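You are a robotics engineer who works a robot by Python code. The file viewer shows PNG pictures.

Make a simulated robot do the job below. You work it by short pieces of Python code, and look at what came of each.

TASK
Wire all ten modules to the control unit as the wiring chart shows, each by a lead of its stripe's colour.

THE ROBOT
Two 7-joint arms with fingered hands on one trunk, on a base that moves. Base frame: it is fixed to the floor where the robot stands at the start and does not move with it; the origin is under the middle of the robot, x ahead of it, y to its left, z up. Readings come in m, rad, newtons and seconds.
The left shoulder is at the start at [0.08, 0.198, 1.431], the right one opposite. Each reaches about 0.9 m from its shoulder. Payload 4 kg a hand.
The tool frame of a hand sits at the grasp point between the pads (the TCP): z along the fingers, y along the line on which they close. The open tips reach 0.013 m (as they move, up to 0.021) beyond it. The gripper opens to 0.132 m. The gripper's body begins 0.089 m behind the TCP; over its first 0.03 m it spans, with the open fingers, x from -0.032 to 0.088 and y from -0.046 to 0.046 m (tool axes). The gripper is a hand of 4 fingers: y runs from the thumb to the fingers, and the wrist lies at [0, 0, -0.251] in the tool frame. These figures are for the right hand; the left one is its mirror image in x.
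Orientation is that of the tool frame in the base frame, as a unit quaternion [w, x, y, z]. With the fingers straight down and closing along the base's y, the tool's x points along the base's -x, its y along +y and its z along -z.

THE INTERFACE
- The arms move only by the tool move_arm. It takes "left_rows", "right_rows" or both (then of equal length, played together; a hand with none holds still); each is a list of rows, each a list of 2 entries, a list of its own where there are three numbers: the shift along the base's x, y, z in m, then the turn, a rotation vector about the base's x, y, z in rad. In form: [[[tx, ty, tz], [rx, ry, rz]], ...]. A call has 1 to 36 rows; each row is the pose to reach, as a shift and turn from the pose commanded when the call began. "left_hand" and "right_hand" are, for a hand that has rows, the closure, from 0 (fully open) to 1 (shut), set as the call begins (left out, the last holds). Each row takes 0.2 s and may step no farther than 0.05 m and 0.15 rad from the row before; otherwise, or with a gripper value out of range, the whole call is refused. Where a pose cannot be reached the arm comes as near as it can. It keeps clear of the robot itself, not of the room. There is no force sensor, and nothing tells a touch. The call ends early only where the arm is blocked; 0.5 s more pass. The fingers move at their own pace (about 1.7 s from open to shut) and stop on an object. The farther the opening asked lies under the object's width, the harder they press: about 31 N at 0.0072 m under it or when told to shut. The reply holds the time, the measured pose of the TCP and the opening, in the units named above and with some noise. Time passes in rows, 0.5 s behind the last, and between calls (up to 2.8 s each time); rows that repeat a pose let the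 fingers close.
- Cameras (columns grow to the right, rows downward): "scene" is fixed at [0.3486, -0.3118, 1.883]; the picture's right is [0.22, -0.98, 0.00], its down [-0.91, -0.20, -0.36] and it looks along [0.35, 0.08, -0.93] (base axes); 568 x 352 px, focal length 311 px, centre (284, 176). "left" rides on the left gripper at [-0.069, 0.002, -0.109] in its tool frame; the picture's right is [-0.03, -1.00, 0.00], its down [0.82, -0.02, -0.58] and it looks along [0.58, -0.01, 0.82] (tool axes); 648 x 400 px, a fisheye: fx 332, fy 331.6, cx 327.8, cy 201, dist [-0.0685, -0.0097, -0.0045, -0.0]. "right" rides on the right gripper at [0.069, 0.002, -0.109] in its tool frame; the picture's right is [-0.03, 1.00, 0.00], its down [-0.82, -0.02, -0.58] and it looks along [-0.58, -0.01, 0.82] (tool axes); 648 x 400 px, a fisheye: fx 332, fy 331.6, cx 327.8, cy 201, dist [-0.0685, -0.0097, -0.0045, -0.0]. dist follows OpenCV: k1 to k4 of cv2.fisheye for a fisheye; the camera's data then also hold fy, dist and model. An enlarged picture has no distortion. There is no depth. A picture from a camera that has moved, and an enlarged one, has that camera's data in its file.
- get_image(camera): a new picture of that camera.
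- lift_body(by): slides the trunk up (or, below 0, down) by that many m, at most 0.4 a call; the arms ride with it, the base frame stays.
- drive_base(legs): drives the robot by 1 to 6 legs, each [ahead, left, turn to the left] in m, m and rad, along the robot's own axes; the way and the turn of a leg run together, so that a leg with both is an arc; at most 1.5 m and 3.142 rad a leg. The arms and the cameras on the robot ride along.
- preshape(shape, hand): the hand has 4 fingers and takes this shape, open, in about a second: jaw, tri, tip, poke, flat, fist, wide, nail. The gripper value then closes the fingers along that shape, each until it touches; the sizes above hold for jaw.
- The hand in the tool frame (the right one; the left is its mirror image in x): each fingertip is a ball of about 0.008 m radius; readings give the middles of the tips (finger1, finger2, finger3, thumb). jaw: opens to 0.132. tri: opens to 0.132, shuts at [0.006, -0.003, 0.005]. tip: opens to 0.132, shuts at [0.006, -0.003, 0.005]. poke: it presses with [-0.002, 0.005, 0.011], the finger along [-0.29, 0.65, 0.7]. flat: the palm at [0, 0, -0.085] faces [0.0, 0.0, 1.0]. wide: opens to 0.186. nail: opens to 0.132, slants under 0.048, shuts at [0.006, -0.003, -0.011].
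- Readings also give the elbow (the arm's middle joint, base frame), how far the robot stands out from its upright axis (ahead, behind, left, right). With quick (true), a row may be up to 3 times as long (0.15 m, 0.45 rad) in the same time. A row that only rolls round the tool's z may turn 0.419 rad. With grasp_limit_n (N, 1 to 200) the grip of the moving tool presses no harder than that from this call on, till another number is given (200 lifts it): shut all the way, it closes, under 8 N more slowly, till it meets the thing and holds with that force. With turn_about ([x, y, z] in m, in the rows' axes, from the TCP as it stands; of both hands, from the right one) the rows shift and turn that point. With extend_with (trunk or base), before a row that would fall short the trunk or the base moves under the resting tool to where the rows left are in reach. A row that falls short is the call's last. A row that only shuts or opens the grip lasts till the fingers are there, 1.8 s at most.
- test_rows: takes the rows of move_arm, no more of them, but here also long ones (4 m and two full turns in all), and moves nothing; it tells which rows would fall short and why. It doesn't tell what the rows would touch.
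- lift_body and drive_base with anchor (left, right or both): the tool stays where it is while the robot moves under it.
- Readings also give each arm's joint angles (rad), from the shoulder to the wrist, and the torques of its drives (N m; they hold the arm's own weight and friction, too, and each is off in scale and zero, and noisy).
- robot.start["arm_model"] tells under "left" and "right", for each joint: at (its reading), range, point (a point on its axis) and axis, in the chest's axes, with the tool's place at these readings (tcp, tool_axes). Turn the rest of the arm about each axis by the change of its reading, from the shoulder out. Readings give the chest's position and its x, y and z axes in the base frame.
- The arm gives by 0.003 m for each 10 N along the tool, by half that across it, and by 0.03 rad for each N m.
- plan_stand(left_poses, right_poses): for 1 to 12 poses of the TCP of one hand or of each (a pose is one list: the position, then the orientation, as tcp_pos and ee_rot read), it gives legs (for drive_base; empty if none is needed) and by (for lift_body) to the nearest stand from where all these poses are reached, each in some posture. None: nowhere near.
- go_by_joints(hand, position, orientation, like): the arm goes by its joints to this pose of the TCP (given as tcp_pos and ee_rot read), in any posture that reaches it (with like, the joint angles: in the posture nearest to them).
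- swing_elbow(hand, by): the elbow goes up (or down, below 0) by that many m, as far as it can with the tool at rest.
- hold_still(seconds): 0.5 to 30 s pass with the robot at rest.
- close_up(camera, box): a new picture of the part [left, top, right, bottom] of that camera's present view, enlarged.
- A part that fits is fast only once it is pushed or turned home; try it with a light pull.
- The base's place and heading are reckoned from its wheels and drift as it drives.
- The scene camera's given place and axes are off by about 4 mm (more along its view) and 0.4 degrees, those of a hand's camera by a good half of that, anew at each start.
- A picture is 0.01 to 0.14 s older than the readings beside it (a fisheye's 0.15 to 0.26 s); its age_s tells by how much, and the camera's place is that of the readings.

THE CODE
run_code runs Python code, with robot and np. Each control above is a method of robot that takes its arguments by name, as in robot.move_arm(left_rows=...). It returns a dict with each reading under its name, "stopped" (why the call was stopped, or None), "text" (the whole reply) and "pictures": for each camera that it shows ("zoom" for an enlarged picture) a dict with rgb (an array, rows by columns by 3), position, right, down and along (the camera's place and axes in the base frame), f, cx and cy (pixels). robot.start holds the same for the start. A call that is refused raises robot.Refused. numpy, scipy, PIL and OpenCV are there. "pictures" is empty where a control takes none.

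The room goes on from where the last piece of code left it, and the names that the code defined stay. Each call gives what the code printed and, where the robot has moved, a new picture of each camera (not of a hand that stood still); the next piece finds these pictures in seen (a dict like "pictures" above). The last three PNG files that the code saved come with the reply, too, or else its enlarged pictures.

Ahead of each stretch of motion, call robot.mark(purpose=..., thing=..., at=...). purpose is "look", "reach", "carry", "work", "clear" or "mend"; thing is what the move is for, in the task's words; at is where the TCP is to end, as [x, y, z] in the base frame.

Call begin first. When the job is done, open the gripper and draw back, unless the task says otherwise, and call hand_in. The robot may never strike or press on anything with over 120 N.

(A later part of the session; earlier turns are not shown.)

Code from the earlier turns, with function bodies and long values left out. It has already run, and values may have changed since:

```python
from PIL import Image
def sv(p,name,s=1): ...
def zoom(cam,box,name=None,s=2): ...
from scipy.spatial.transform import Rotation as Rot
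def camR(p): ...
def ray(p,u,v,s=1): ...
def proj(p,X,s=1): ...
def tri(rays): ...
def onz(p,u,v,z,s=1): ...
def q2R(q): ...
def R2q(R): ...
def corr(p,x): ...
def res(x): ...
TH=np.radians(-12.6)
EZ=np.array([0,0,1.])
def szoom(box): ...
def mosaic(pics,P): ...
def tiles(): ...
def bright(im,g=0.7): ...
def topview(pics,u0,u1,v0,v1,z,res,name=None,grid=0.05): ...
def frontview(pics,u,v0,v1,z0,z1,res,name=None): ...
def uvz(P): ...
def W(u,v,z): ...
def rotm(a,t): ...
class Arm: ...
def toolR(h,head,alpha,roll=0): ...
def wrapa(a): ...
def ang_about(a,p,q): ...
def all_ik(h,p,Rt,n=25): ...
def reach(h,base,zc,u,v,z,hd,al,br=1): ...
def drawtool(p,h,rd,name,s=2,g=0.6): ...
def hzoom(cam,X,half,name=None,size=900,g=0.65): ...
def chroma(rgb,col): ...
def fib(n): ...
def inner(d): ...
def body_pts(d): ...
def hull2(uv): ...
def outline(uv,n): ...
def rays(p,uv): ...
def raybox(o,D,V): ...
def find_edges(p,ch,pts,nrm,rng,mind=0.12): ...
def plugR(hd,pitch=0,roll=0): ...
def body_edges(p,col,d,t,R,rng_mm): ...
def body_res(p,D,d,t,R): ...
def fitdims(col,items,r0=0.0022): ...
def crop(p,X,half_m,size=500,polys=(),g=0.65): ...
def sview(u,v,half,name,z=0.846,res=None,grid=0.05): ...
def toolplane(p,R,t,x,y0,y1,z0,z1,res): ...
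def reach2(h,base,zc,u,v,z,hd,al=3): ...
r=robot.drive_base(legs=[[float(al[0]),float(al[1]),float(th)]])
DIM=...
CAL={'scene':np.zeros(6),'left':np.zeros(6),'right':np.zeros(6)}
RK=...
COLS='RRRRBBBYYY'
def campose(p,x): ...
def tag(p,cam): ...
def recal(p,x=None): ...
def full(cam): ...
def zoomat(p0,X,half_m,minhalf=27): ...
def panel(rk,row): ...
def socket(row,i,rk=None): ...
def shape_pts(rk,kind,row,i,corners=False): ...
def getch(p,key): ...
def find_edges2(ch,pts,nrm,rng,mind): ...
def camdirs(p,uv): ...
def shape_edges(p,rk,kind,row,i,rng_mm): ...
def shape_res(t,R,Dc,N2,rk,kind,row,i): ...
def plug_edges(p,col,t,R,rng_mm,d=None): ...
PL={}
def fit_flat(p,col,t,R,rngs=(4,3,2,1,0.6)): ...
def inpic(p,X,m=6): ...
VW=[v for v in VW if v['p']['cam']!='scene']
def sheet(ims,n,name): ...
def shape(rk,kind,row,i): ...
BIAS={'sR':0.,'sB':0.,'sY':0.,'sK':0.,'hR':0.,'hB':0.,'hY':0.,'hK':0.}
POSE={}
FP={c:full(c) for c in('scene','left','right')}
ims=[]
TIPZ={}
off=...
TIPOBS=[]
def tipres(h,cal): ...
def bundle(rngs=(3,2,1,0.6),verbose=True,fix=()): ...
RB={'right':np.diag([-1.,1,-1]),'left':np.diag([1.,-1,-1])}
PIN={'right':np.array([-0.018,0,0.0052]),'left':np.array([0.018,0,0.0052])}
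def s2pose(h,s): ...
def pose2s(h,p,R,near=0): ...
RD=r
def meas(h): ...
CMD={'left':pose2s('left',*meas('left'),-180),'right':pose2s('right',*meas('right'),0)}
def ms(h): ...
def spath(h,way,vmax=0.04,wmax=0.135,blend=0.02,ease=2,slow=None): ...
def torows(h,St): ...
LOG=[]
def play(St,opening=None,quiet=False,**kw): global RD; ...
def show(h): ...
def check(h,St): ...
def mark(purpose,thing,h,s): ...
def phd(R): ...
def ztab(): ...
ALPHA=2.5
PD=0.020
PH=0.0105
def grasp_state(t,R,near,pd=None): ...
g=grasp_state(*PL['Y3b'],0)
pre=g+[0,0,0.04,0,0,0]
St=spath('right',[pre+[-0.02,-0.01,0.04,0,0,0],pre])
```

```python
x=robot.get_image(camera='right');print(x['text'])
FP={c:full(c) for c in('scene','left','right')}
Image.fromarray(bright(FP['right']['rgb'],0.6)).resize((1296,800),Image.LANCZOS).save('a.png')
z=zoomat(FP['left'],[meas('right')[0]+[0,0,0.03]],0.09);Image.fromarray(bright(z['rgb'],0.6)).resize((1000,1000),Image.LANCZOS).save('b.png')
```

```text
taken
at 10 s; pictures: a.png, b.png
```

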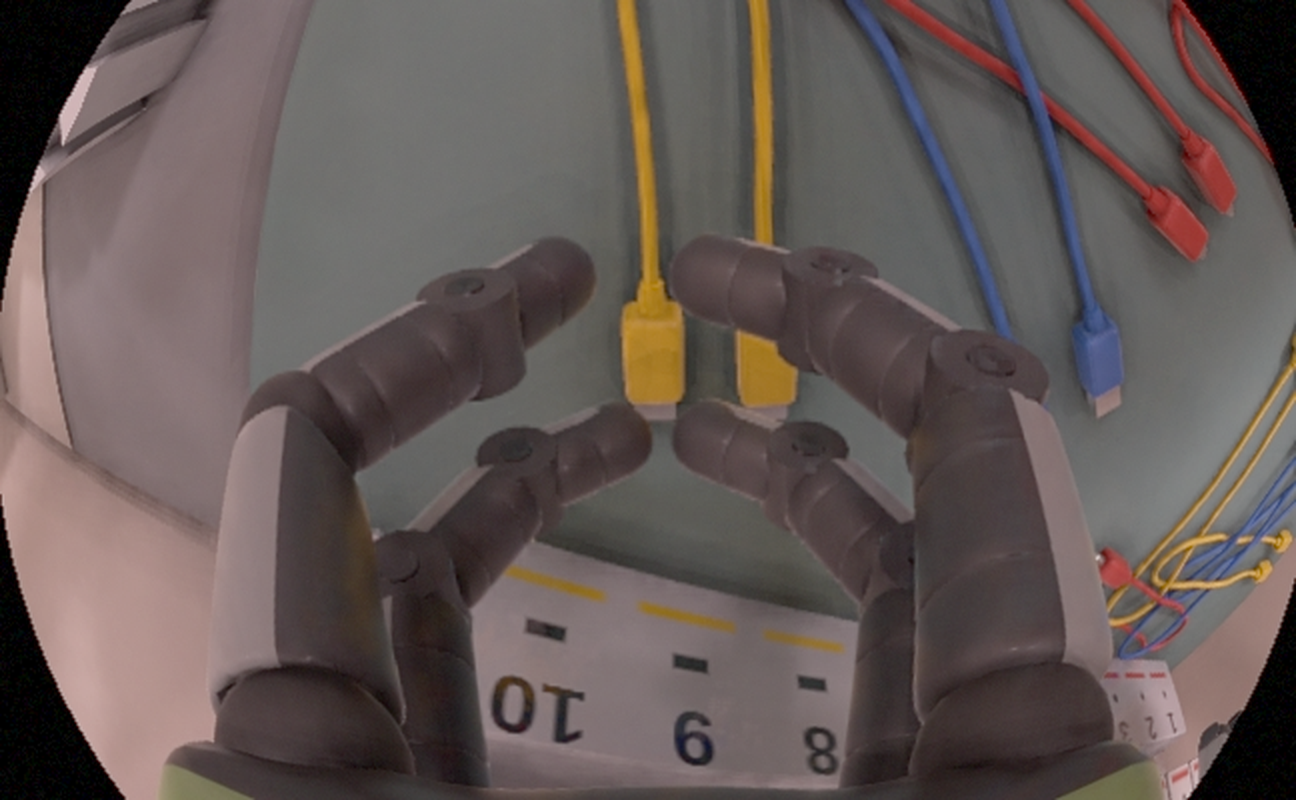

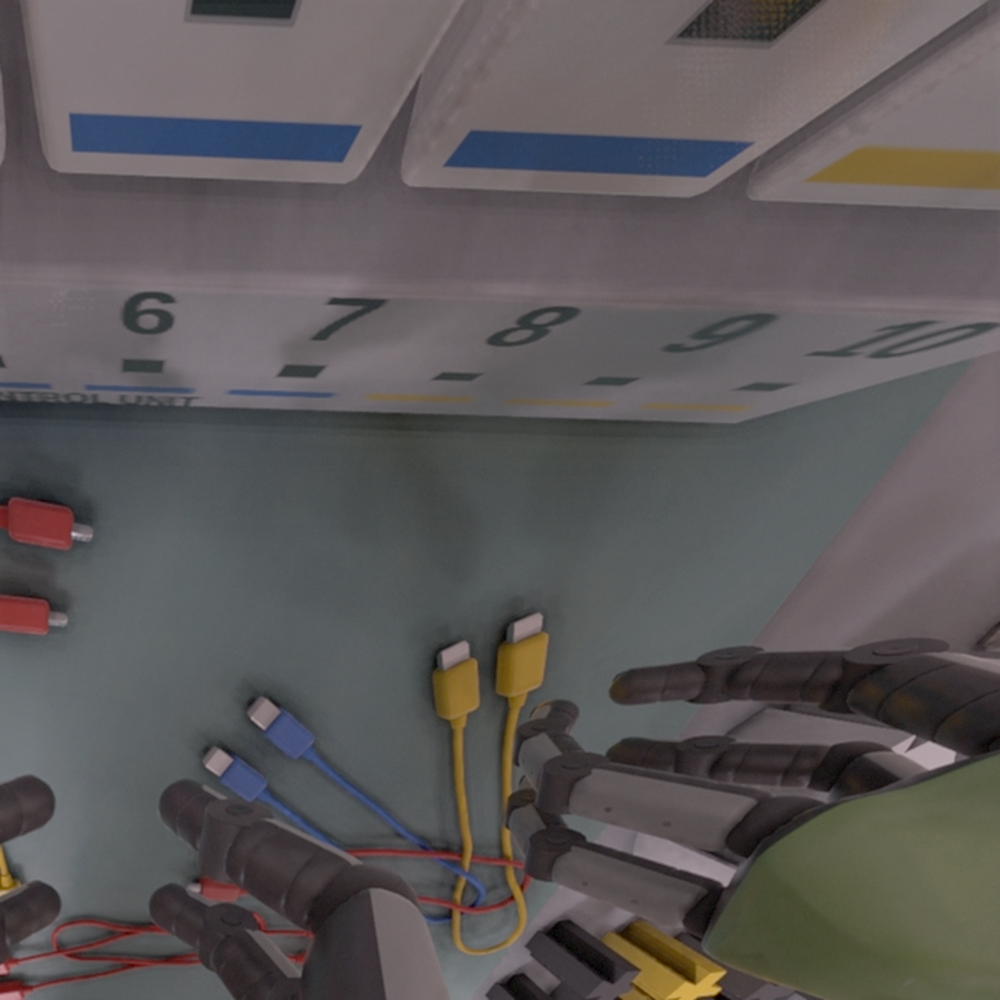

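```python
RD=robot.hold_still(seconds=0.5);show('right');print(RD['right_fingertips'])
```

```text
right t=10.6 [ 0.7467 -0.2985  0.892 ] [25.9  2.7  0. ] err mm [-0.8 -0.2  1.4] deg [-0.1  0.2  0. ] w=20.1 q [ 0.15 -0.08  0.44  1.42  2.41  2.18  0.21]
[[0.0183, 0.017, 0.005], [-0.0178, 0.0181, 0.0051], [-0.0185, -0.0184, 0.0049], [0.0183, -0.0183, 0.0051]]
at 11 s; pictures: scene
```

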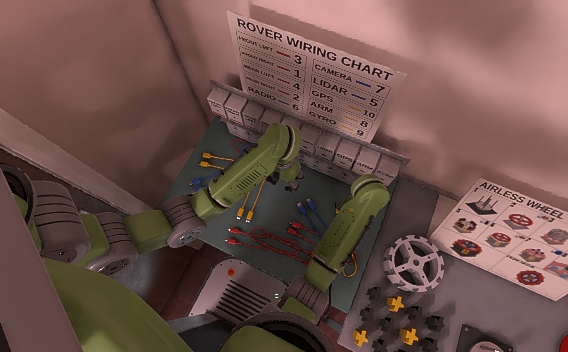

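```python
NP=[0]
def addviews(h,plugs=(),feats=(),minn=45,showsheet=None):
    NP[0]+=1;pid='%s%d'%(h,NP[0]);p0=full(h);ims=[];got=[]
    for k in plugs:
        t,R=PL[k];z=zoomat(p0,t-0.014*R[:,0],0.026)
        if z is None: continue
        t2,R2,n,e=fit_flat(z,k[0],t,R,(3,2,1,0.6))
        if n>=minn and np.linalg.norm(t2-t)<0.004: VW.append(dict(p=z,plug=k,pose=pid));got.append((k,n,np.round(uvz(t2-t)[:2]*1000,1).tolist()))
        ims.append(crop(z,t-0.014*R[:,0],0.03,300,[(t+body_pts(DIM[k[0]])@R.T,(0,255,0),True)]))
    for row,i in feats:
        c=socket(row,i)-0.011*EZ;z=zoomat(p0,c,0.028)
        if z is None: continue
        for kind in('stripe','hole'):
            if not inpic(z,shape_pts(RK,kind,row,i,True)[0],2): continue
            D,N=shape_edges(z,RK,kind,row,i,2.5)
            if len(D)>=20: VW.append(dict(p=z,feat=(kind,row,i),pose=pid));got.append((kind[0],row,i,len(D)))
        ims.append(crop(z,c,0.035,300,[(shape_pts(RK,k,row,i,True)[0],(0,255,0),False) for k in('stripe','hole')]))
    print(h,got)
    if showsheet and ims: sheet(ims,4,showsheet)
    return p0
p0=addviews('right',['Y3b','B3a','R4a','R4b'],[(0,8),(0,9),(0,10),(0,2),(0,3)],showsheet='a.png')
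addviews('left',['Y3a','Y3b','B3a','R1a','R1b'],[(0,5),(0,6),(0,7),(0,8),(0,9),(0,10),(1,6),(1,7)],showsheet='b.png')
bundle()
Image.fromarray(bright(p0['rgb'],0.6)).resize((1296,800),Image.LANCZOS).save('c.png')
```

```text
right [('Y3b', 81, [2.5, -0.3]), ('R4a', 80, [2.5, -0.7]), ('R4b', 84, [1.9, -0.4]), ('s', 0, 8, 28), ('h', 0, 8, 28), ('s', 0, 9, 27), ('h', 0, 9, 28), ('s', 0, 10, 26), ('h', 0, 10, 26), ('s', 0, 2, 27), ('h', 0, 2, 20), ('h', 0, 3, 21)]
left [('Y3a', 64, [1.1, 1.0]), ('Y3b', 65, [1.6, 1.4]), ('B3a', 64, [-0.3, -1.8]), ('R1b', 86, [1.6, 0.9]), ('s', 0, 9, 26), ('s', 0, 10, 25), ('h', 0, 10, 26)]
scene [  4.86  -9.23   1.59  -5.16 -10.35   0.59] +- [1.46 2.22 1.27 2.03 1.37 1.35]
left [ 1.14 -0.85  1.29 -0.53  0.54  5.3 ] +- [0.34 0.33 0.55 1.44 1.46 1.54]
right [-0.79 -0.05  2.65  3.33 -2.4   3.29] +- [0.38 0.33 0.44 1.27 1.3  1.37]
u=842.71(0.48) v=-59.59(0.44) yaw=-0.76(1.41) zl=884.53(0.48) zu=989.59(0.53) du=0.55(0.24) dv=-0.03(0.15) pl=52.10(0.07) pu=64.14(0.09) swl=39.15(0.09) shl=5.02(0.06) sdl=19.94(0.06) swu=46.10(0.19) shu=6.05(0.26) sdu=22.85(0.21) rd=6.47(0.20) bw=12.84(0.24) bh=8.03(0.41) yw=13.22(0.08) yh=5.64(0.06) zp=846.43(0.48) hoff=0.27(0.06)
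{'R': {'L': 27.54, 'W': 13.72, 'H': 13.2, 'r': 3.02}, 'B': {'L': 27.71, 'W': 15.69, 'H': 12.65, 'r': 2.89}, 'Y': {'L': 27.8, 'W': 16.0, 'H': 12.86, 'r': 3.03}} {'sR': 0.57, 'sB': 0.33, 'sY': 0.42, 'sK': 0.32, 'hR': 0.02, 'hB': 0.39, 'hY': 0.01, 'hK': 0.15}
median res 0.29 bad []
at 11 s; pictures: a.png, b.png, c.png
```

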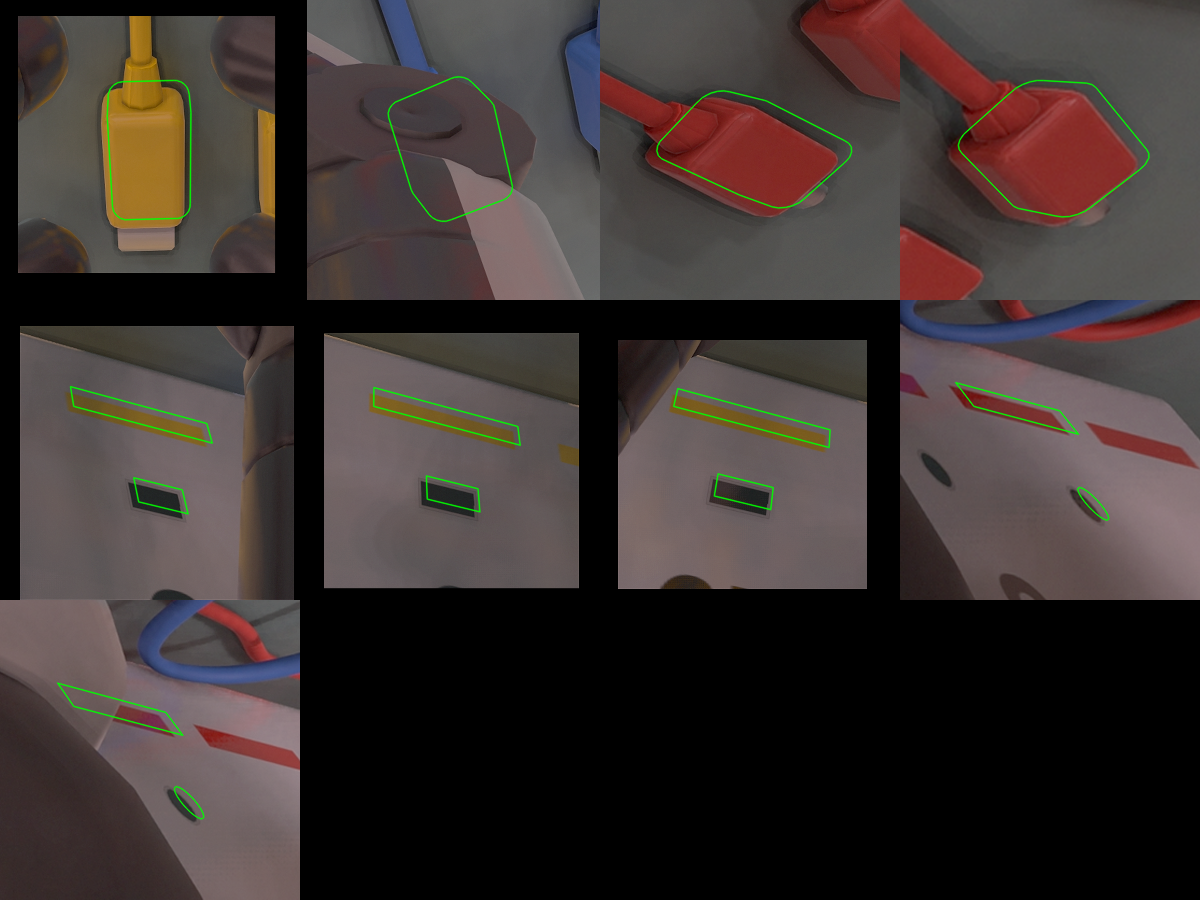

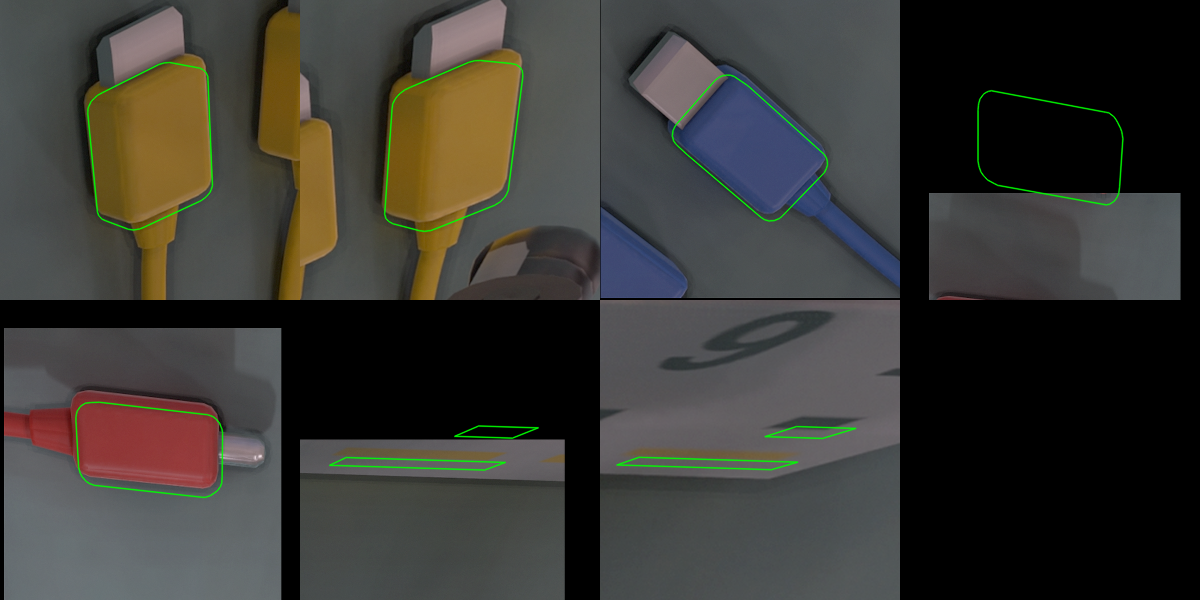

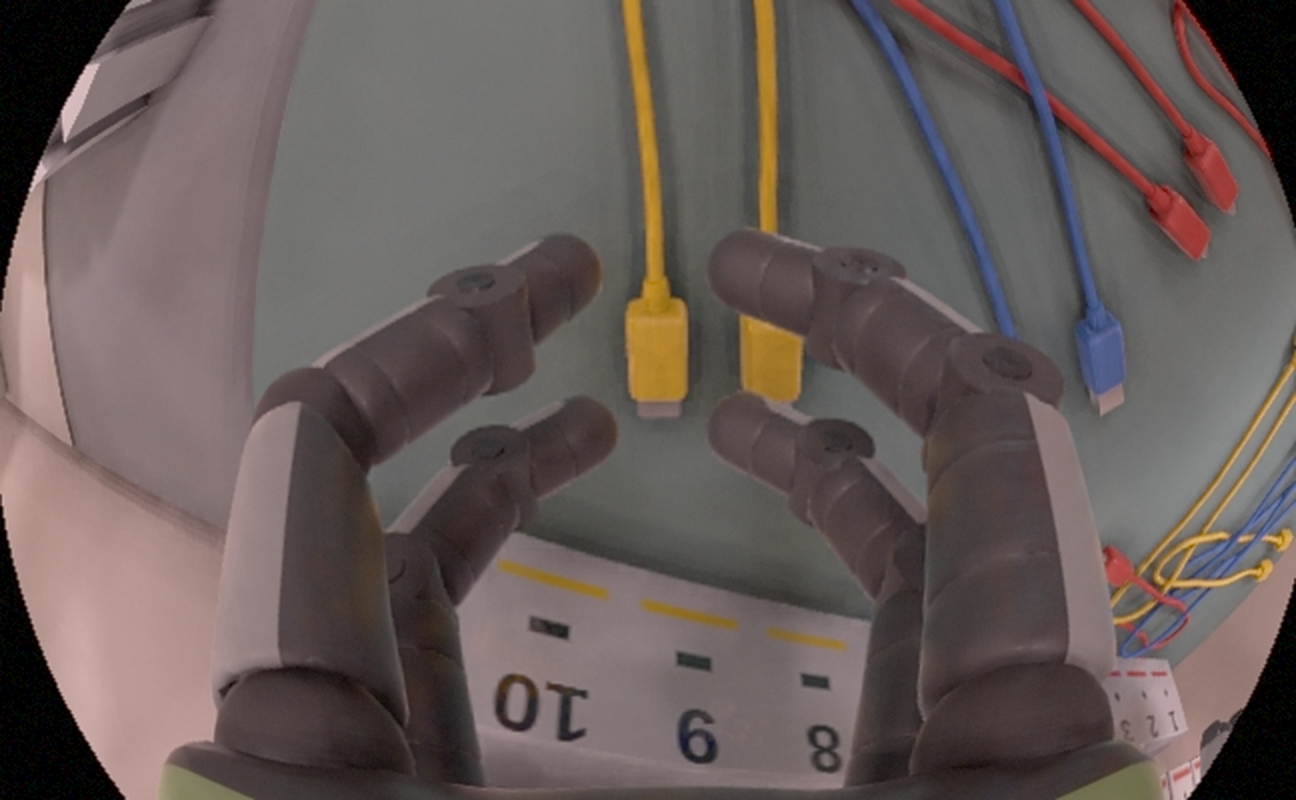

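```python
VW=[v for v in VW if v['pose'] not in('left0','right0')]
addviews('left',['Y1b','B1a','B1b','R2b','B3b','Y2a'],[])
bundle()
def see_plug(h,k,p0=None,rngs=(5,4,3,2,1,0.6)):
    p0=p0 or full(h);t,R=PL[k];z=zoomat(p0,t-0.014*R[:,0],0.034)
    t2,R2,n,e=fit_flat(z,k[0],t,R,rngs);print(k,h,'moved mm',np.round(uvz(t2-t)*1000,1),'hd',round(phd(R2),1),'n',n,'res',round(e,2));return t2,R2,z
t,R,z=see_plug('right','Y3b');g=grasp_state(t,R,0);print(g,ms('right'))
ta,Ra=PL['Y3a'];print('neighbour in plug axes',(ta-0.02*Ra[:,0]-t)@R)
```

```text
left [('Y1b', 91, [0.7, 0.2]), ('B1a', 87, [0.6, 0.4]), ('B1b', 87, [0.6, 0.4]), ('R2b', 90, [0.6, 0.5]), ('B3b', 71, [1.1, 0.6])]
scene [ 4.19 -6.34 -1.04 -2.04 -9.99 -2.6 ] +- [2.09 3.35 2.35 3.05 1.97 1.97]
left [ 0.93 -0.43  1.39  1.18  2.24  3.01] +- [0.38 0.37 0.63 1.77 1.77 1.93]
right [-1.21 -0.44  3.06  0.74 -1.07  0.92] +- [0.47 0.4  0.47 2.14 1.94 1.86]
u=843.51(0.57) v=-58.77(0.58) yaw=2.03(2.04) zl=884.30(0.59) zu=989.98(3.59) du=0.04(1.69) dv=-0.12(0.69) pl=52.27(0.13) pu=64.32(0.30) swl=39.25(0.12) shl=5.02(0.07) sdl=20.01(0.08) swu=46.22(0.29) shu=5.87(0.31) sdu=22.88(0.26) rd=6.59(0.22) bw=12.90(0.25) bh=7.85(0.45) yw=13.28(0.09) yh=5.67(0.07) zp=845.47(0.62) hoff=0.34(0.08)
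{'R': {'L': 27.66, 'W': 13.78, 'H': 13.22, 'r': 3.16}, 'B': {'L': 27.6, 'W': 15.71, 'H': 12.64, 'r': 2.94}, 'Y': {'L': 27.98, 'W': 16.03, 'H': 13.11, 'r': 3.13}} {'sR': 0.59, 'sB': 0.37, 'sY': 0.43, 'sK': 0.31, 'hR': 0.1, 'hB': 0.69, 'hY': 0.05, 'hK': 0.09}
median res 0.29 bad []
Y3b right moved mm [-0.1 -0.1  0. ] hd 25.8 n 91 res 0.02
[ 0.7505 -0.2981  0.8497 25.7845  2.5     0.    ] [ 0.7467 -0.2985  0.892  25.9251  2.6579  0.0357]
neighbour in plug axes [-0.0186  0.0307  0.    ]
at 11 s; pictures: 185_zoom.png, 186_zoom.png, 188_zoom.png
```

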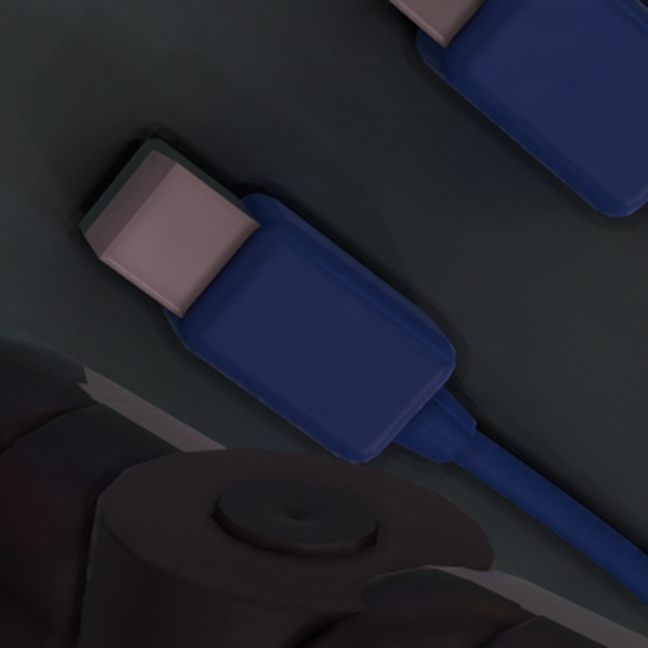

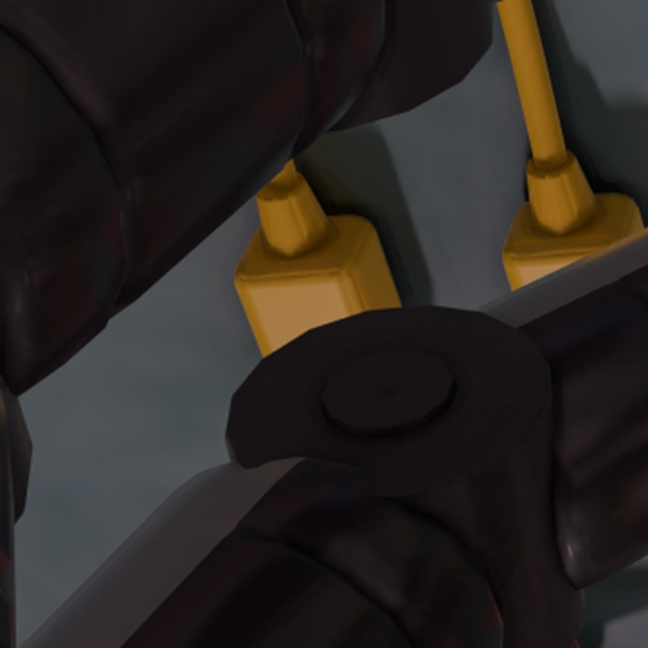

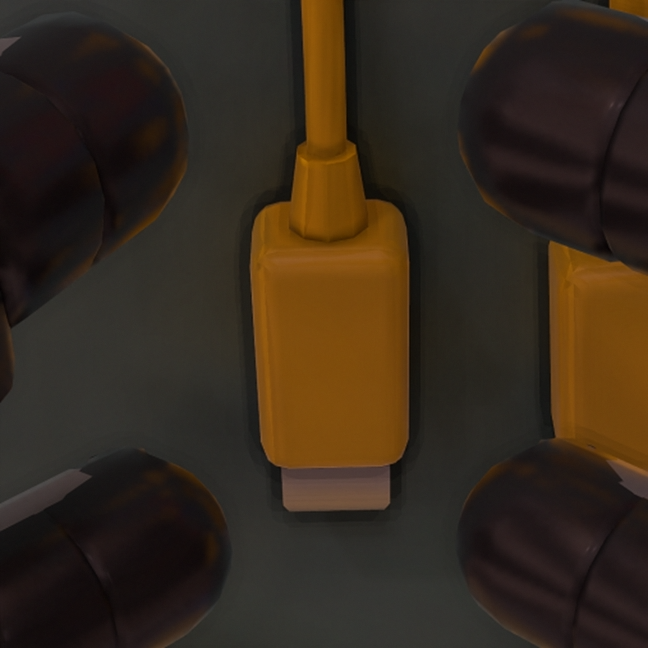

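```python
def tiny(): Image.fromarray(np.zeros((4,4,3),np.uint8)).save('t.png')
def rebase(h): CMD[h]=ms(h)
def off(g,fwd=0,lat=0,up=0):
    a=np.radians(g[3]);return g+np.array([fwd*np.cos(a)-lat*np.sin(a),fwd*np.sin(a)+lat*np.cos(a),up,0,0,0])
def lin(a,b,n): return [a+(b-a)*k/n for k in range(1,n+1)]
def descend_states(h,g,Wd,o,d=None):
    """d: signed lateral place of the twin (centre to centre), None if clear"""
    b=o/2+0.0084;fin=Wd/2+0.0018+0.0084
    if d is None or abs(d)>fin+0.0118+Wd/2:
        lat=0 if d is None else np.sign(d)*min(0,abs(d)-Wd/2-0.0118-b)
        return spath(h,[off(g,0,lat,0.016),off(g,0,lat,0)],vmax=0.016,blend=0.005,ease=0,slow=(0.012,0.005))
    s=np.sign(d);yA=min(abs(d)/2-0.0002,fin)
    A=off(g,0,s*(yA-b),0.0065);B=off(g,0,s*(fin+0.0043-b),0.0058);D=off(g,0,s*(fin-b),0)
    S=list(spath(h,[off(A,0,0,0.012),A],vmax=0.016,blend=0.005,ease=0,slow=(0.008,0.005)))
    return np.array(S+lin(A,B,2)+[B]+lin(B,D,3))
rebase('right')
St=descend_states('right',g,0.016,0.0235,0.0307);print(len(St))
play({'right':St},{'right':0.0235});print(RD['right_fingertips'],RD['right_joint torques'])
def pinchview(h,name='a.png',size=800,half=0.05,g=0.6):
    p0=full(h);p,R=meas(h);z=zoomat(p0,p+R@PIN[h],half)
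    Image.fromarray(bright(z['rgb'],g)).resize((size,size),Image.LANCZOS).save(name);return z
z=pinchview('right')
z=zoomat(full('left'),[W(*g[:3])],0.04);Image.fromarray(bright(z['rgb'],0.6)).save('b.png')
```

```text
10
right t=13.1 [ 0.7518 -0.298   0.851 ] [25.8  2.7  0. ] err mm [0.4 1.9 1.3] deg [0.  0.2 0. ] w=24.0 q [ 0.15 -0.01  0.34  1.34  2.51  1.99  0.31]
[[0.0178, 0.0199, 0.0055], [-0.0186, 0.0189, 0.0041], [-0.0185, -0.0202, 0.0053], [0.0172, -0.0193, 0.0052]] [1.4, 8.91, 8.48, 6.03, -0.16, -0.01, -0.06]
at 13 s; pictures: scene, right, a.png, b.png
```

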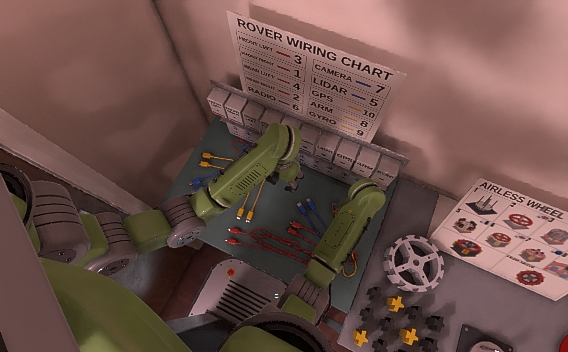

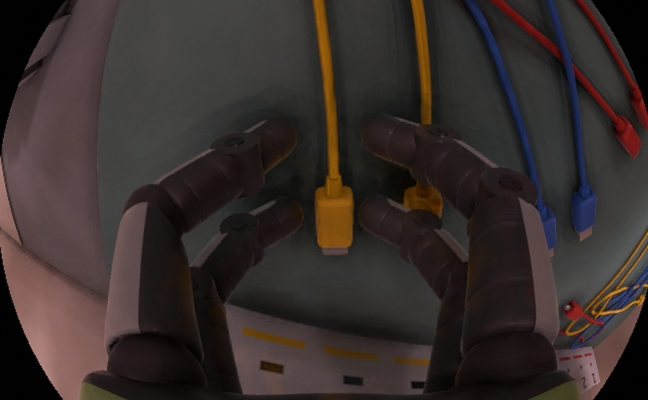

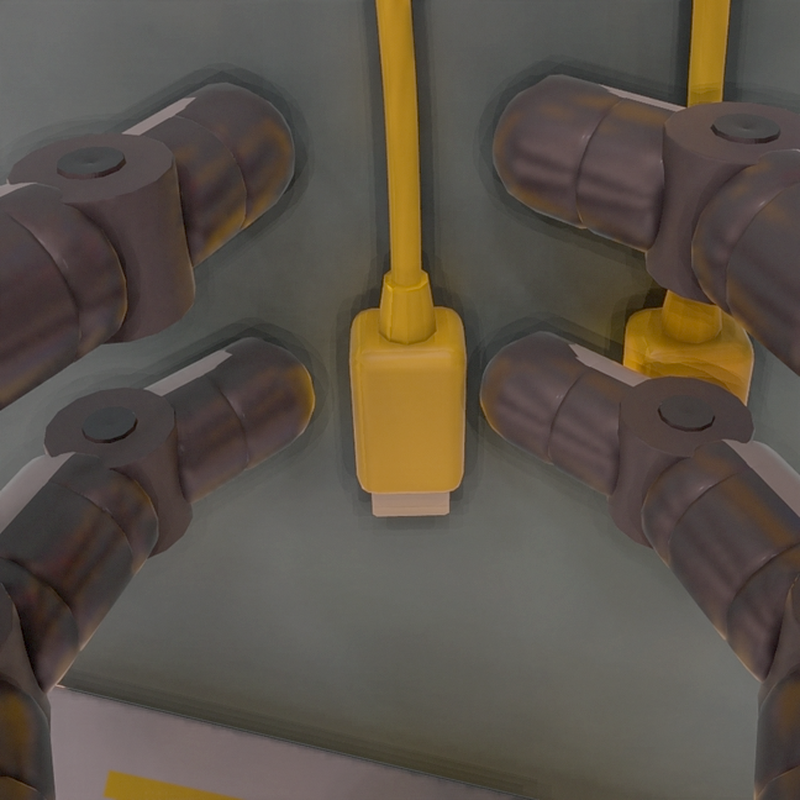

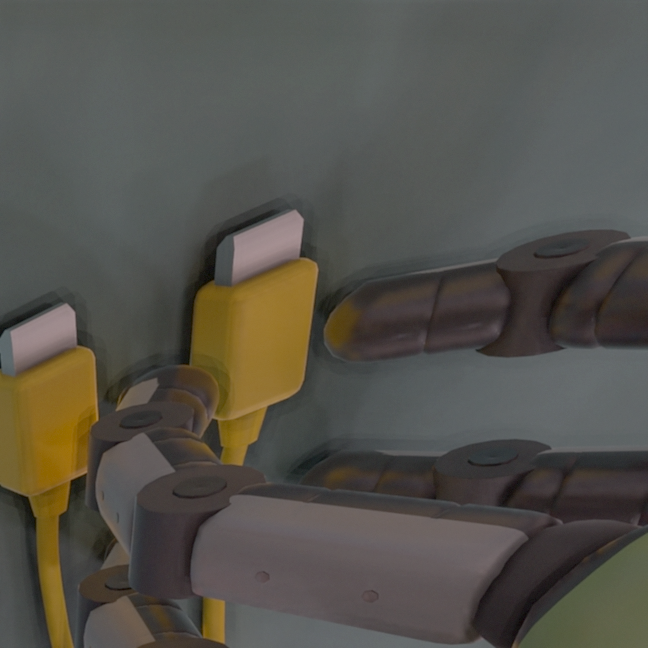

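```python
def bias_of(p,col): return BIAS[('s' if p['cam']=='scene' else 'h')+col]
def fit6(pics,col,t,R,rngs=(2,1.2,0.7,0.4),sig=(0.002,0.08),tp=None,Rp=None):
    tp=t.copy() if tp is None else tp;Rp=R.copy() if Rp is None else Rp;d=DIM[col];c=np.array([-0.014,0,0])
    x=np.r_[t+R@c-(tp+Rp@c),Rot.from_matrix(Rp.T@R).as_rotvec()]
    def un(x):
        R=Rp@Rot.from_rotvec(x[3:]).as_matrix();return tp+Rp@c+x[:3]-R@c,R
    sg=np.r_[np.broadcast_to(sig[0],3),np.broadcast_to(sig[1],3)]
    for rng in rngs:
        t,R=un(x);Ds=[plug_edges(p,col,t,R,rng)@camR(p).T for p in pics]
        pm=[np.linalg.norm(t-p['position'])/min(p['f'],2000) for p in pics]
        def rr(x):
            t,R=un(x);return np.concatenate([(body_res(p,D,d,t,R)-bias_of(p,col)*m)/np.hypot(0.6*m,0.00004) for p,D,m in zip(pics,Ds,pm) if len(D)])
        for it in range(4):
            r0=rr(x);J=np.array([(rr(x+1e-6*e)-r0)/1e-6 for e in np.eye(6)]).T
            w=0.15/(1+(r0/max(1.2,rng*2.5))**2)**2;A=J.T@(J*w[:,None])+np.diag(1/sg**2);x=x+np.linalg.solve(A,-J.T@(w*r0)-x/sg**2)
    t,R=un(x);r0=rr(x);return t,R,int((np.abs(r0)<2).sum()),float(np.median(np.abs(r0))),np.sqrt(np.diag(np.linalg.inv(A)))
def toolfromcam(p):
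    """tool pose from the finer camera reading"""
    T=MOUNT[p['cam']];R=p['R0']@T[1].T;return p['t0']-R@T[0],R
MOUNT={}
def calc_mount():
    for h in('left','right'):
        p=full(h);t,R=meas(h);MOUNT[h]=(R.T@(p['t0']-t),R.T@p['R0']);print(h,MOUNT[h][0],MOUNT[h][1].T.ravel())
calc_mount()
def inhand(h,t,R):
    """plug front and turn in the pinch axes (ahead, left, up; degrees yaw, pitch up, roll)"""
    p,Rt=meas(h);B=Rt@RB[h];e=Rot.from_matrix(B.T@R).as_euler('ZYX',degrees=True);return np.r_[B.T@(t-p-Rt@PIN[h])*1000,e[0],-e[1],e[2]]
t,R,z=see_plug('right','Y3b');print('flat',inhand('right',t,R))
t6,R6,n,e,sd=fit6([z],'Y',t,R);print('6dof',inhand('right',t6,R6),n,e,sd*1000)
play({'right':[CMD['right']]},{'right':0.0085});print(RD['right_fingertips'],RD['right_joint torques'])
t,R,z=see_plug('right','Y3b');print('flat',inhand('right',t,R))
t6,R6,n,e,sd=fit6([z],'Y',t,R);print('6dof',inhand('right',t6,R6),n,e,sd*1000)
Image.fromarray(crop(z,t-0.014*R[:,0],0.033,700,[(t6+body_pts(DIM['Y'])@R6.T,(0,255,0),True)])).save('a.png')
```

```text
left [-0.0702  0.0008 -0.1088] [-0.0234 -0.9997  0.0002  0.8169 -0.0192 -0.5765  0.5763 -0.0133  0.8171]
right [ 0.0698  0.0004 -0.1094] [-0.0237  0.9997 -0.0014 -0.8154 -0.0201 -0.5785 -0.5784 -0.0126  0.8157]
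Y3b right moved mm [1.6 0.3 0. ] hd 25.7 n 89 res 0.05
flat [20.248   0.0005 -6.2048 -0.1587 -2.658  -0.0456]
6dof [19.9959  0.0024 -5.7513 -0.1494 -1.475  -0.0554] 88 0.32550607892096206 [ 0.3163  0.0862  0.3942 14.555  16.5539  4.4236]
right t=13.9 [ 0.7518 -0.2983  0.8511] [25.9  2.6  0.2] err mm [0.4 1.6 1.4] deg [0.1 0.1 0.2] w=13.6 q [ 0.15 -0.01  0.34  1.34  2.51  2.    0.31]
[[0.0181, 0.0147, 0.0054], [-0.0182, 0.0171, 0.0047], [-0.018, -0.015, 0.0047], [0.0179, -0.014, 0.0056]] [1.0, 8.14, 8.54, 6.42, -0.08, -0.22, 0.03]
Y3b right moved mm [ 1.2 -0.7  0. ] hd 26.4 n 80 res 0.06
flat [19.5129 -0.5257 -6.2025  0.4913 -2.5587 -0.1408]
6dof [19.4619 -0.4928 -6.2139  0.6586 -2.9528  0.2074] 69 0.5563551830197672 [ 0.4117  0.1079  0.5206 15.8948 18.8361  5.0798]
at 14 s; pictures: scene, right, a.png
```

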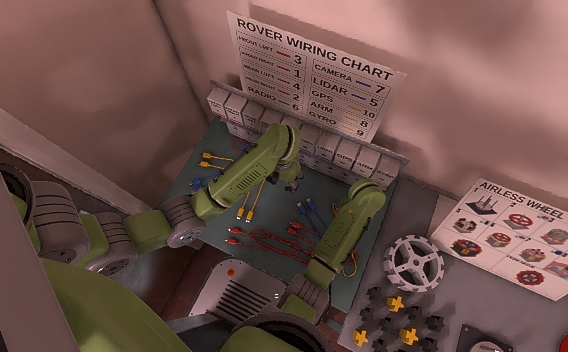

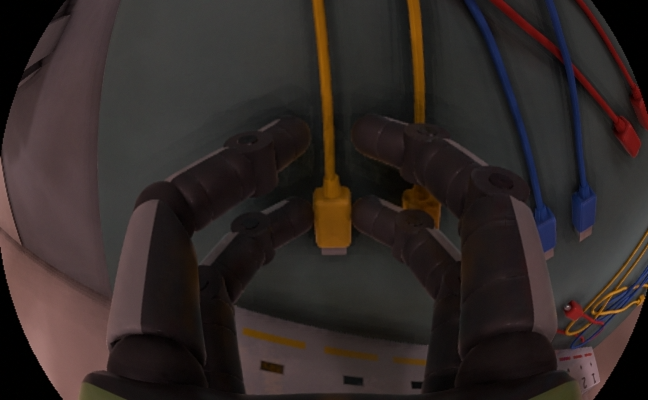

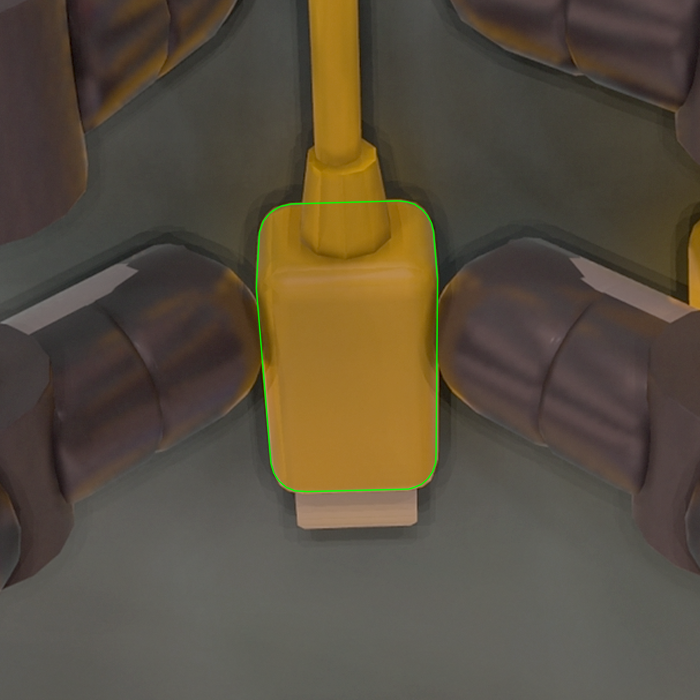

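```python
HELD={}
def sethold(h,col,t,R):
    p,Rt=meas(h);HELD[h]=dict(col=col,t=Rt.T@(t-p),R=Rt.T@R)
def heldpose(h):
    p,Rt=meas(h);H=HELD[h];return p+Rt@H['t'],Rt@H['R']
def see_held(h,name=None,p0=None,sig=(0.001,0.03),rngs=(2,1.2,0.7,0.4)):
    p0=p0 or full(h);t,R=heldpose(h);col=HELD[h]['col'];z=zoomat(p0,t-0.008*R[:,0],0.03)
    t6,R6,n,e,sd=fit6([z],col,t,R,rngs,sig);print('held',np.round(inhand(h,t6,R6),2),'n',n,'res %.2f'%e,'sd',np.round(sd*1000,2))
    if name: Image.fromarray(crop(z,t-0.008*R[:,0],0.03,700,[(t6+body_pts(DIM[col])@R6.T,(0,255,0),True)])).save(name)
    return t6,R6,z
sethold('right','Y',t,R)
port10=socket(0,10)
mark('carry','yellow lead, plug to port 10','right',np.r_[uvz(port10)+[-0.02,0,0.005],0,2.5,0])
play({'right':spath('right',[CMD['right']+[0,0,0.02,0,0,0]],vmax=0.008,ease=0)});print(RD['right_fingertips'],RD['right_joint torques'])
t6,R6,z=see_held('right','a.png')
z=zoomat(full('left'),[t6],0.04);Image.fromarray(bright(z['rgb'],0.6)).save('b.png')
```

```text
right t=15.8 [ 0.7501 -0.2979  0.8703] [26.   2.8  0. ] err mm [-1.3  2.   0.6] deg [0.3 0.3 0. ] w=8.8 q [ 0.14 -0.04  0.39  1.38  2.47  2.08  0.27]
[[0.0176, 0.0122, 0.004], [-0.0181, 0.0135, 0.006], [-0.0181, -0.0158, 0.0058], [0.0174, -0.0125, 0.005]] [1.11, 10.2, 10.01, 7.13, 0.08, 0.02, 0.02]
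held [20.48 -1.95 -6.2   0.31 -1.78 -0.23] n 67 res 0.53 sd [ 0.32  0.08  0.4  14.44 15.03  5.32]
at 16 s; pictures: scene, right, a.png, b.png
```

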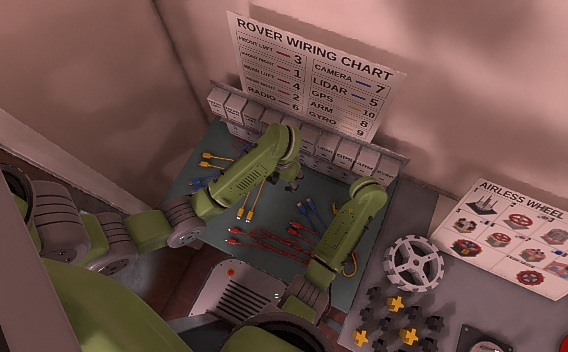

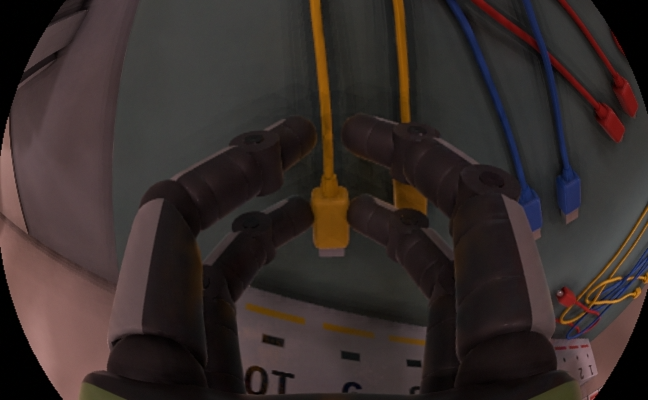

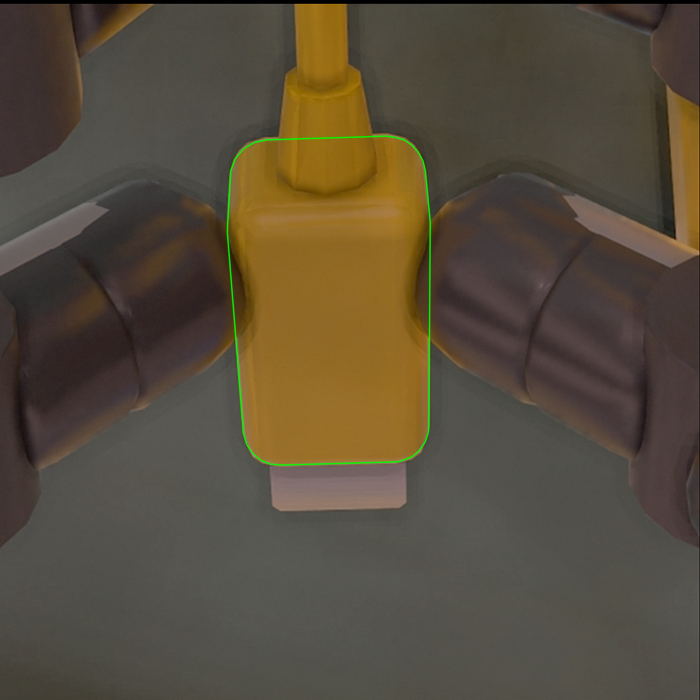

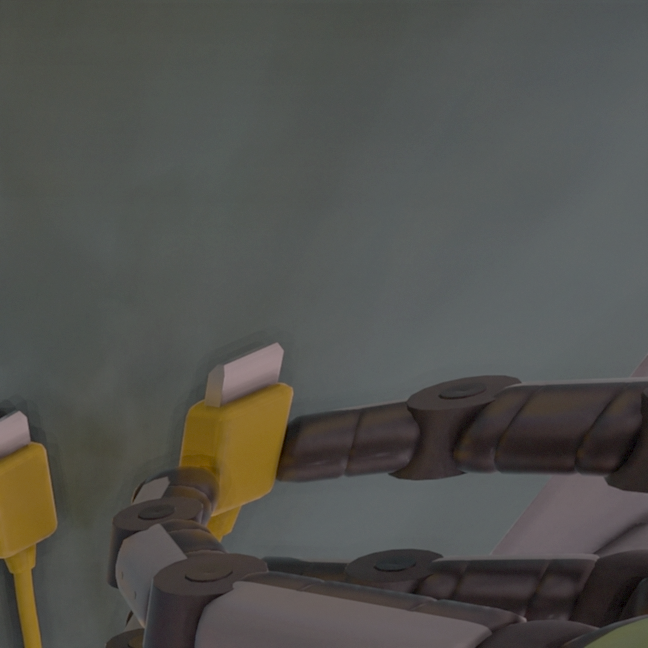

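```python
sethold('right','Y',t6,R6)
TIP={'Y':dict(L=0.009,w=0.0124,h=0.0048,cz=0.0012,cy=0.0005,cl=0.0025),'B':dict(L=0.012,w=0.012,h=0.007,cz=0.001,cy=0.001,cl=0.0025),'R':dict(L=0.010,w=0.0056,h=0.0056,cz=0.0012,cy=0.0012,cl=0.002)}
def tip_pts(col):
    d=TIP[col]
    if col=='R':
        a=np.linspace(0,2*np.pi,24,endpoint=False);C=np.c_[np.cos(a),np.sin(a)]
    else: C=np.array([[1,1],[1,-1],[-1,-1],[-1,1.]])
    return np.vstack([np.c_[np.full(len(C),x),C*[w,hh]] for x,w,hh in((0,d['w']/2,d['h']/2),(d['L']-d['cl'],d['w']/2,d['h']/2),(d['L'],d['w']/2-d['cy'],d['h']/2-d['cz']))])
def state_for(h,row,i,gap,pitch=0.0,keeproll=False):
    """hand state that puts the held plug's front face gap before the socket"""
    H=HELD[h];o,n,l=panel(RK,row);Rp=plugR(TH+RK['yaw'],np.radians(pitch))
    Rt=Rp@H['R'].T;tp=socket(row,i)-gap*n
    s=pose2s(h,tp-Rt@H['t'],Rt,0)
    return s
s=state_for('right',0,10,0.016);print(s,CMD['right'])
St=spath('right',[s+[-0.02,0,-0.002,0,0,0],s],vmax=0.02,wmax=0.1);print(len(St),check('right',St))
play({'right':St});print(RD['right_fingertips'],RD['right_joint torques'],RD['stands out'])
t6,R6,z=see_held('right')
def sockview(h,row,i,t,R,col,z,name='a.png',size=900,half=0.026):
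    polys=[(t+body_pts(DIM[col])@R.T,(0,255,0),True),(t+tip_pts(col)@R.T,(0,255,255),True),(shape_pts(RK,'hole',row,i,True)[0],(255,0,255),False)]
    im=crop(z,t+0.002*R[:,0],half,size,polys)
    if name: Image.fromarray(im).save(name)
    return im
p0=full('right');z=zoomat(p0,[t6-0.014*R6[:,0],socket(0,10)],0.02);sockview('right',0,10,t6,R6,'Y',z,half=0.03)
z=zoomat(full('left'),[t6+[0,0,0.06]],0.1);Image.fromarray(bright(z['rgb'],0.6)).resize((1000,1000),Image.LANCZOS).save('b.png')
```

```text
[ 0.8073 -0.292   0.8899 -0.2022  1.7777  0.2371] [ 0.7514 -0.2999  0.8697 25.7845  2.5     0.    ]
7 every row is in reach
right fingertips at the last pose, as now bent (base frame): [[0.691, -0.44, 0.889], [0.727, -0.446, 0.889], [0.72, -0.474, 0.889], [0.686, -0.463, 0.889]]
right t=17.9 [ 0.8056 -0.2911  0.8891] [0.2 1.7 0.2] err mm [-1.7  1.  -0.7] deg [ 0.4 -0.1 -0.1] w=8.8 q [0.08 0.17 0.33 1.24 2.43 2.11 0.77]
[[0.0176, 0.0122, 0.004], [-0.0181, 0.0135, 0.006], [-0.0174, -0.0142, 0.0061], [0.0174, -0.0125, 0.005]] [1.05, 12.05, 11.18, 7.49, 0.11, -0.01, 0.0] [0.588, 0.275, 0.289, 0.295]
held [21.62 -1.59 -3.17  0.94  0.71 -0.59] n 64 res 0.43 sd [ 0.31  0.08  0.4  14.13 16.    5.39]
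at 18 s; pictures: scene, right, a.png, b.png
```

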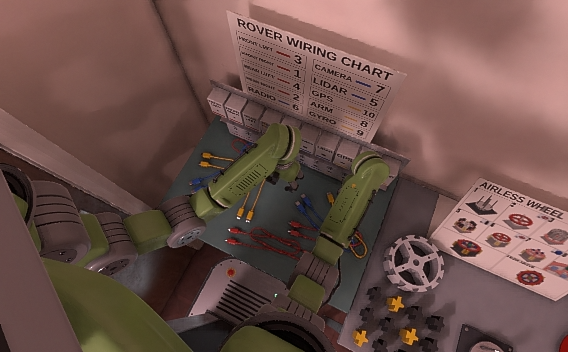

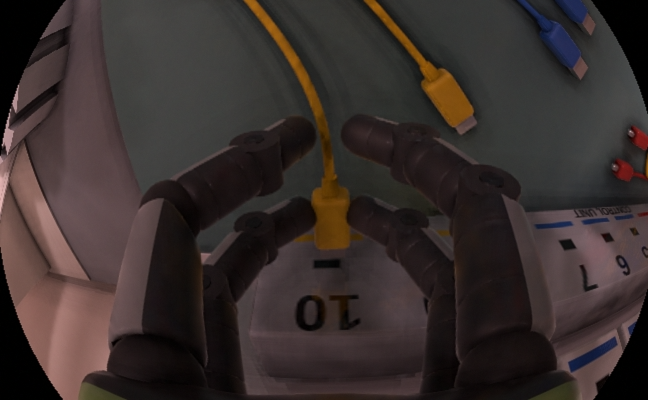

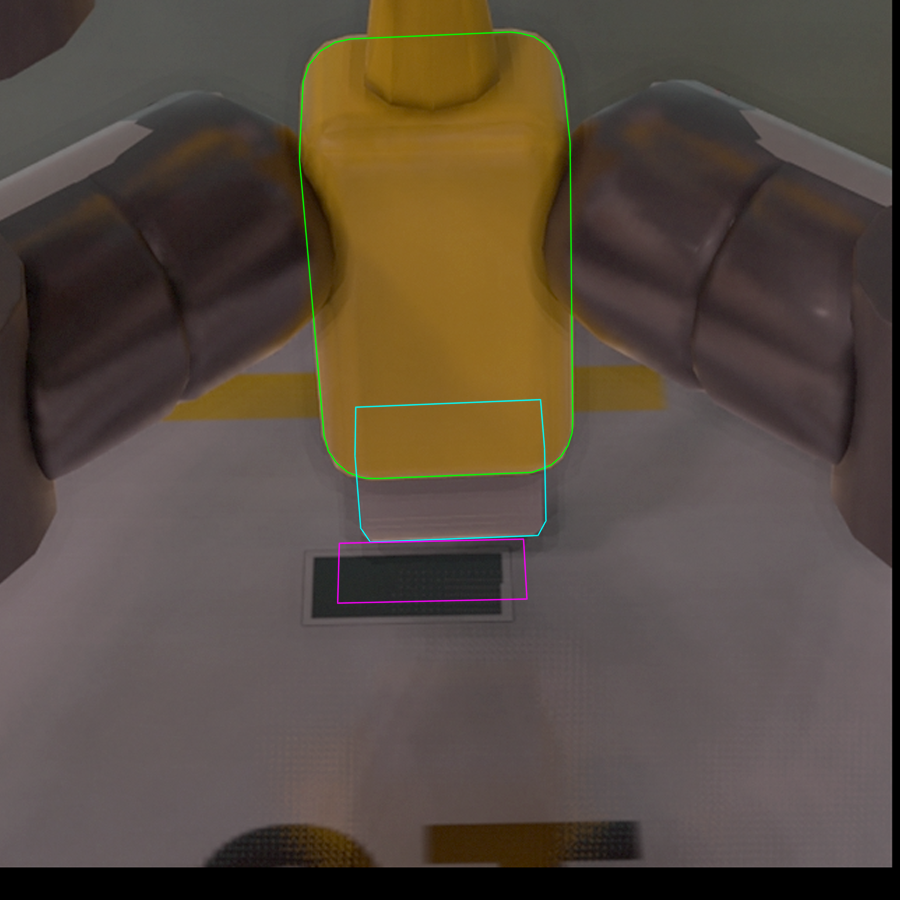

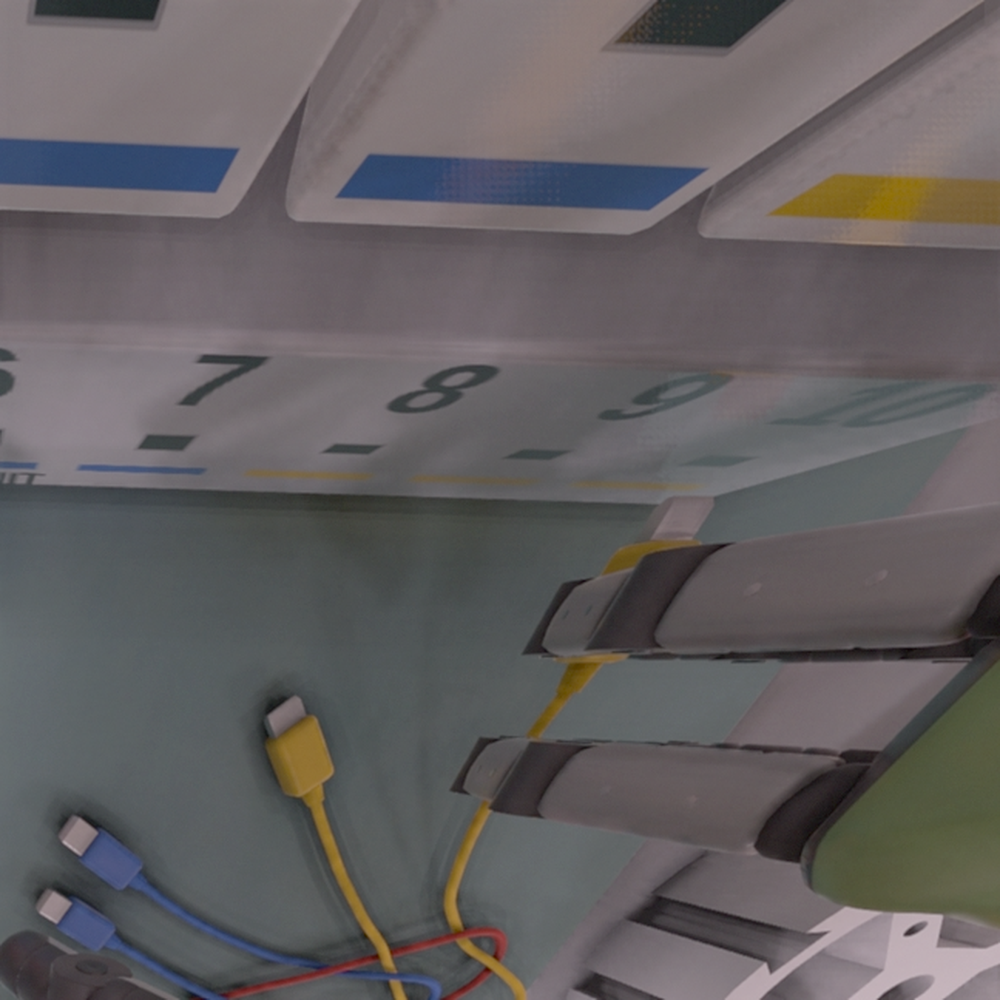

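```python
for h in('left','right'):
    p=robot.start['pictures'][h];t=np.array(robot.start[h+'_tcp_pos']);R=q2R(robot.start[h+'_ee_rot'])
    MOUNT[h]=(np.array([0.069 if h=='right' else -0.069,0.002,-0.109]),R.T@camR(p));print(R.T@(p['position']-t),MOUNT[h][1].T.ravel())
print('RD  ',ms('right'))
p=tag(RD['pictures']['right'],'right');print('RDpic',pose2s('right',*toolfromcam(p)),p['age_s'])
p=tag(seen['right'],'right');print('seen',pose2s('right',*toolfromcam(p)),p['age_s'])
print('p0  ',pose2s('right',*toolfromcam(p0)))
for k in range(3):
    x=robot.get_image(camera='right');p=tag(x['pictures']['right'],'right');print(pose2s('right',*toolfromcam(p)),p['age_s'],[k for k in x if k not in('pictures',)])
print(CMD['right']);tiny()
```

```text
[-0.0694  0.0027 -0.1087] [-0.0254 -0.9997  0.0012  0.8155 -0.0214 -0.5784  0.5782 -0.0137  0.8158]
[ 0.0689  0.0015 -0.109 ] [-0.0257  0.9997  0.0001 -0.8171 -0.021  -0.5762 -0.576  -0.0149  0.8173]
RD   [ 0.8056 -0.2911  0.8891  0.1953  1.7089  0.1857]
Traceback (most recent call last):
  File "code40", line 6, in <module>
    p=tag(RD['pictures']['right'],'right');print('RDpic',pose2s('right',*toolfromcam(p)),p['age_s'])
          ~~~~~~~~~~~~~~^^^^^^^^^
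KeyError: 'right'
at 18 s; pictures: none, as the robot has not moved
```

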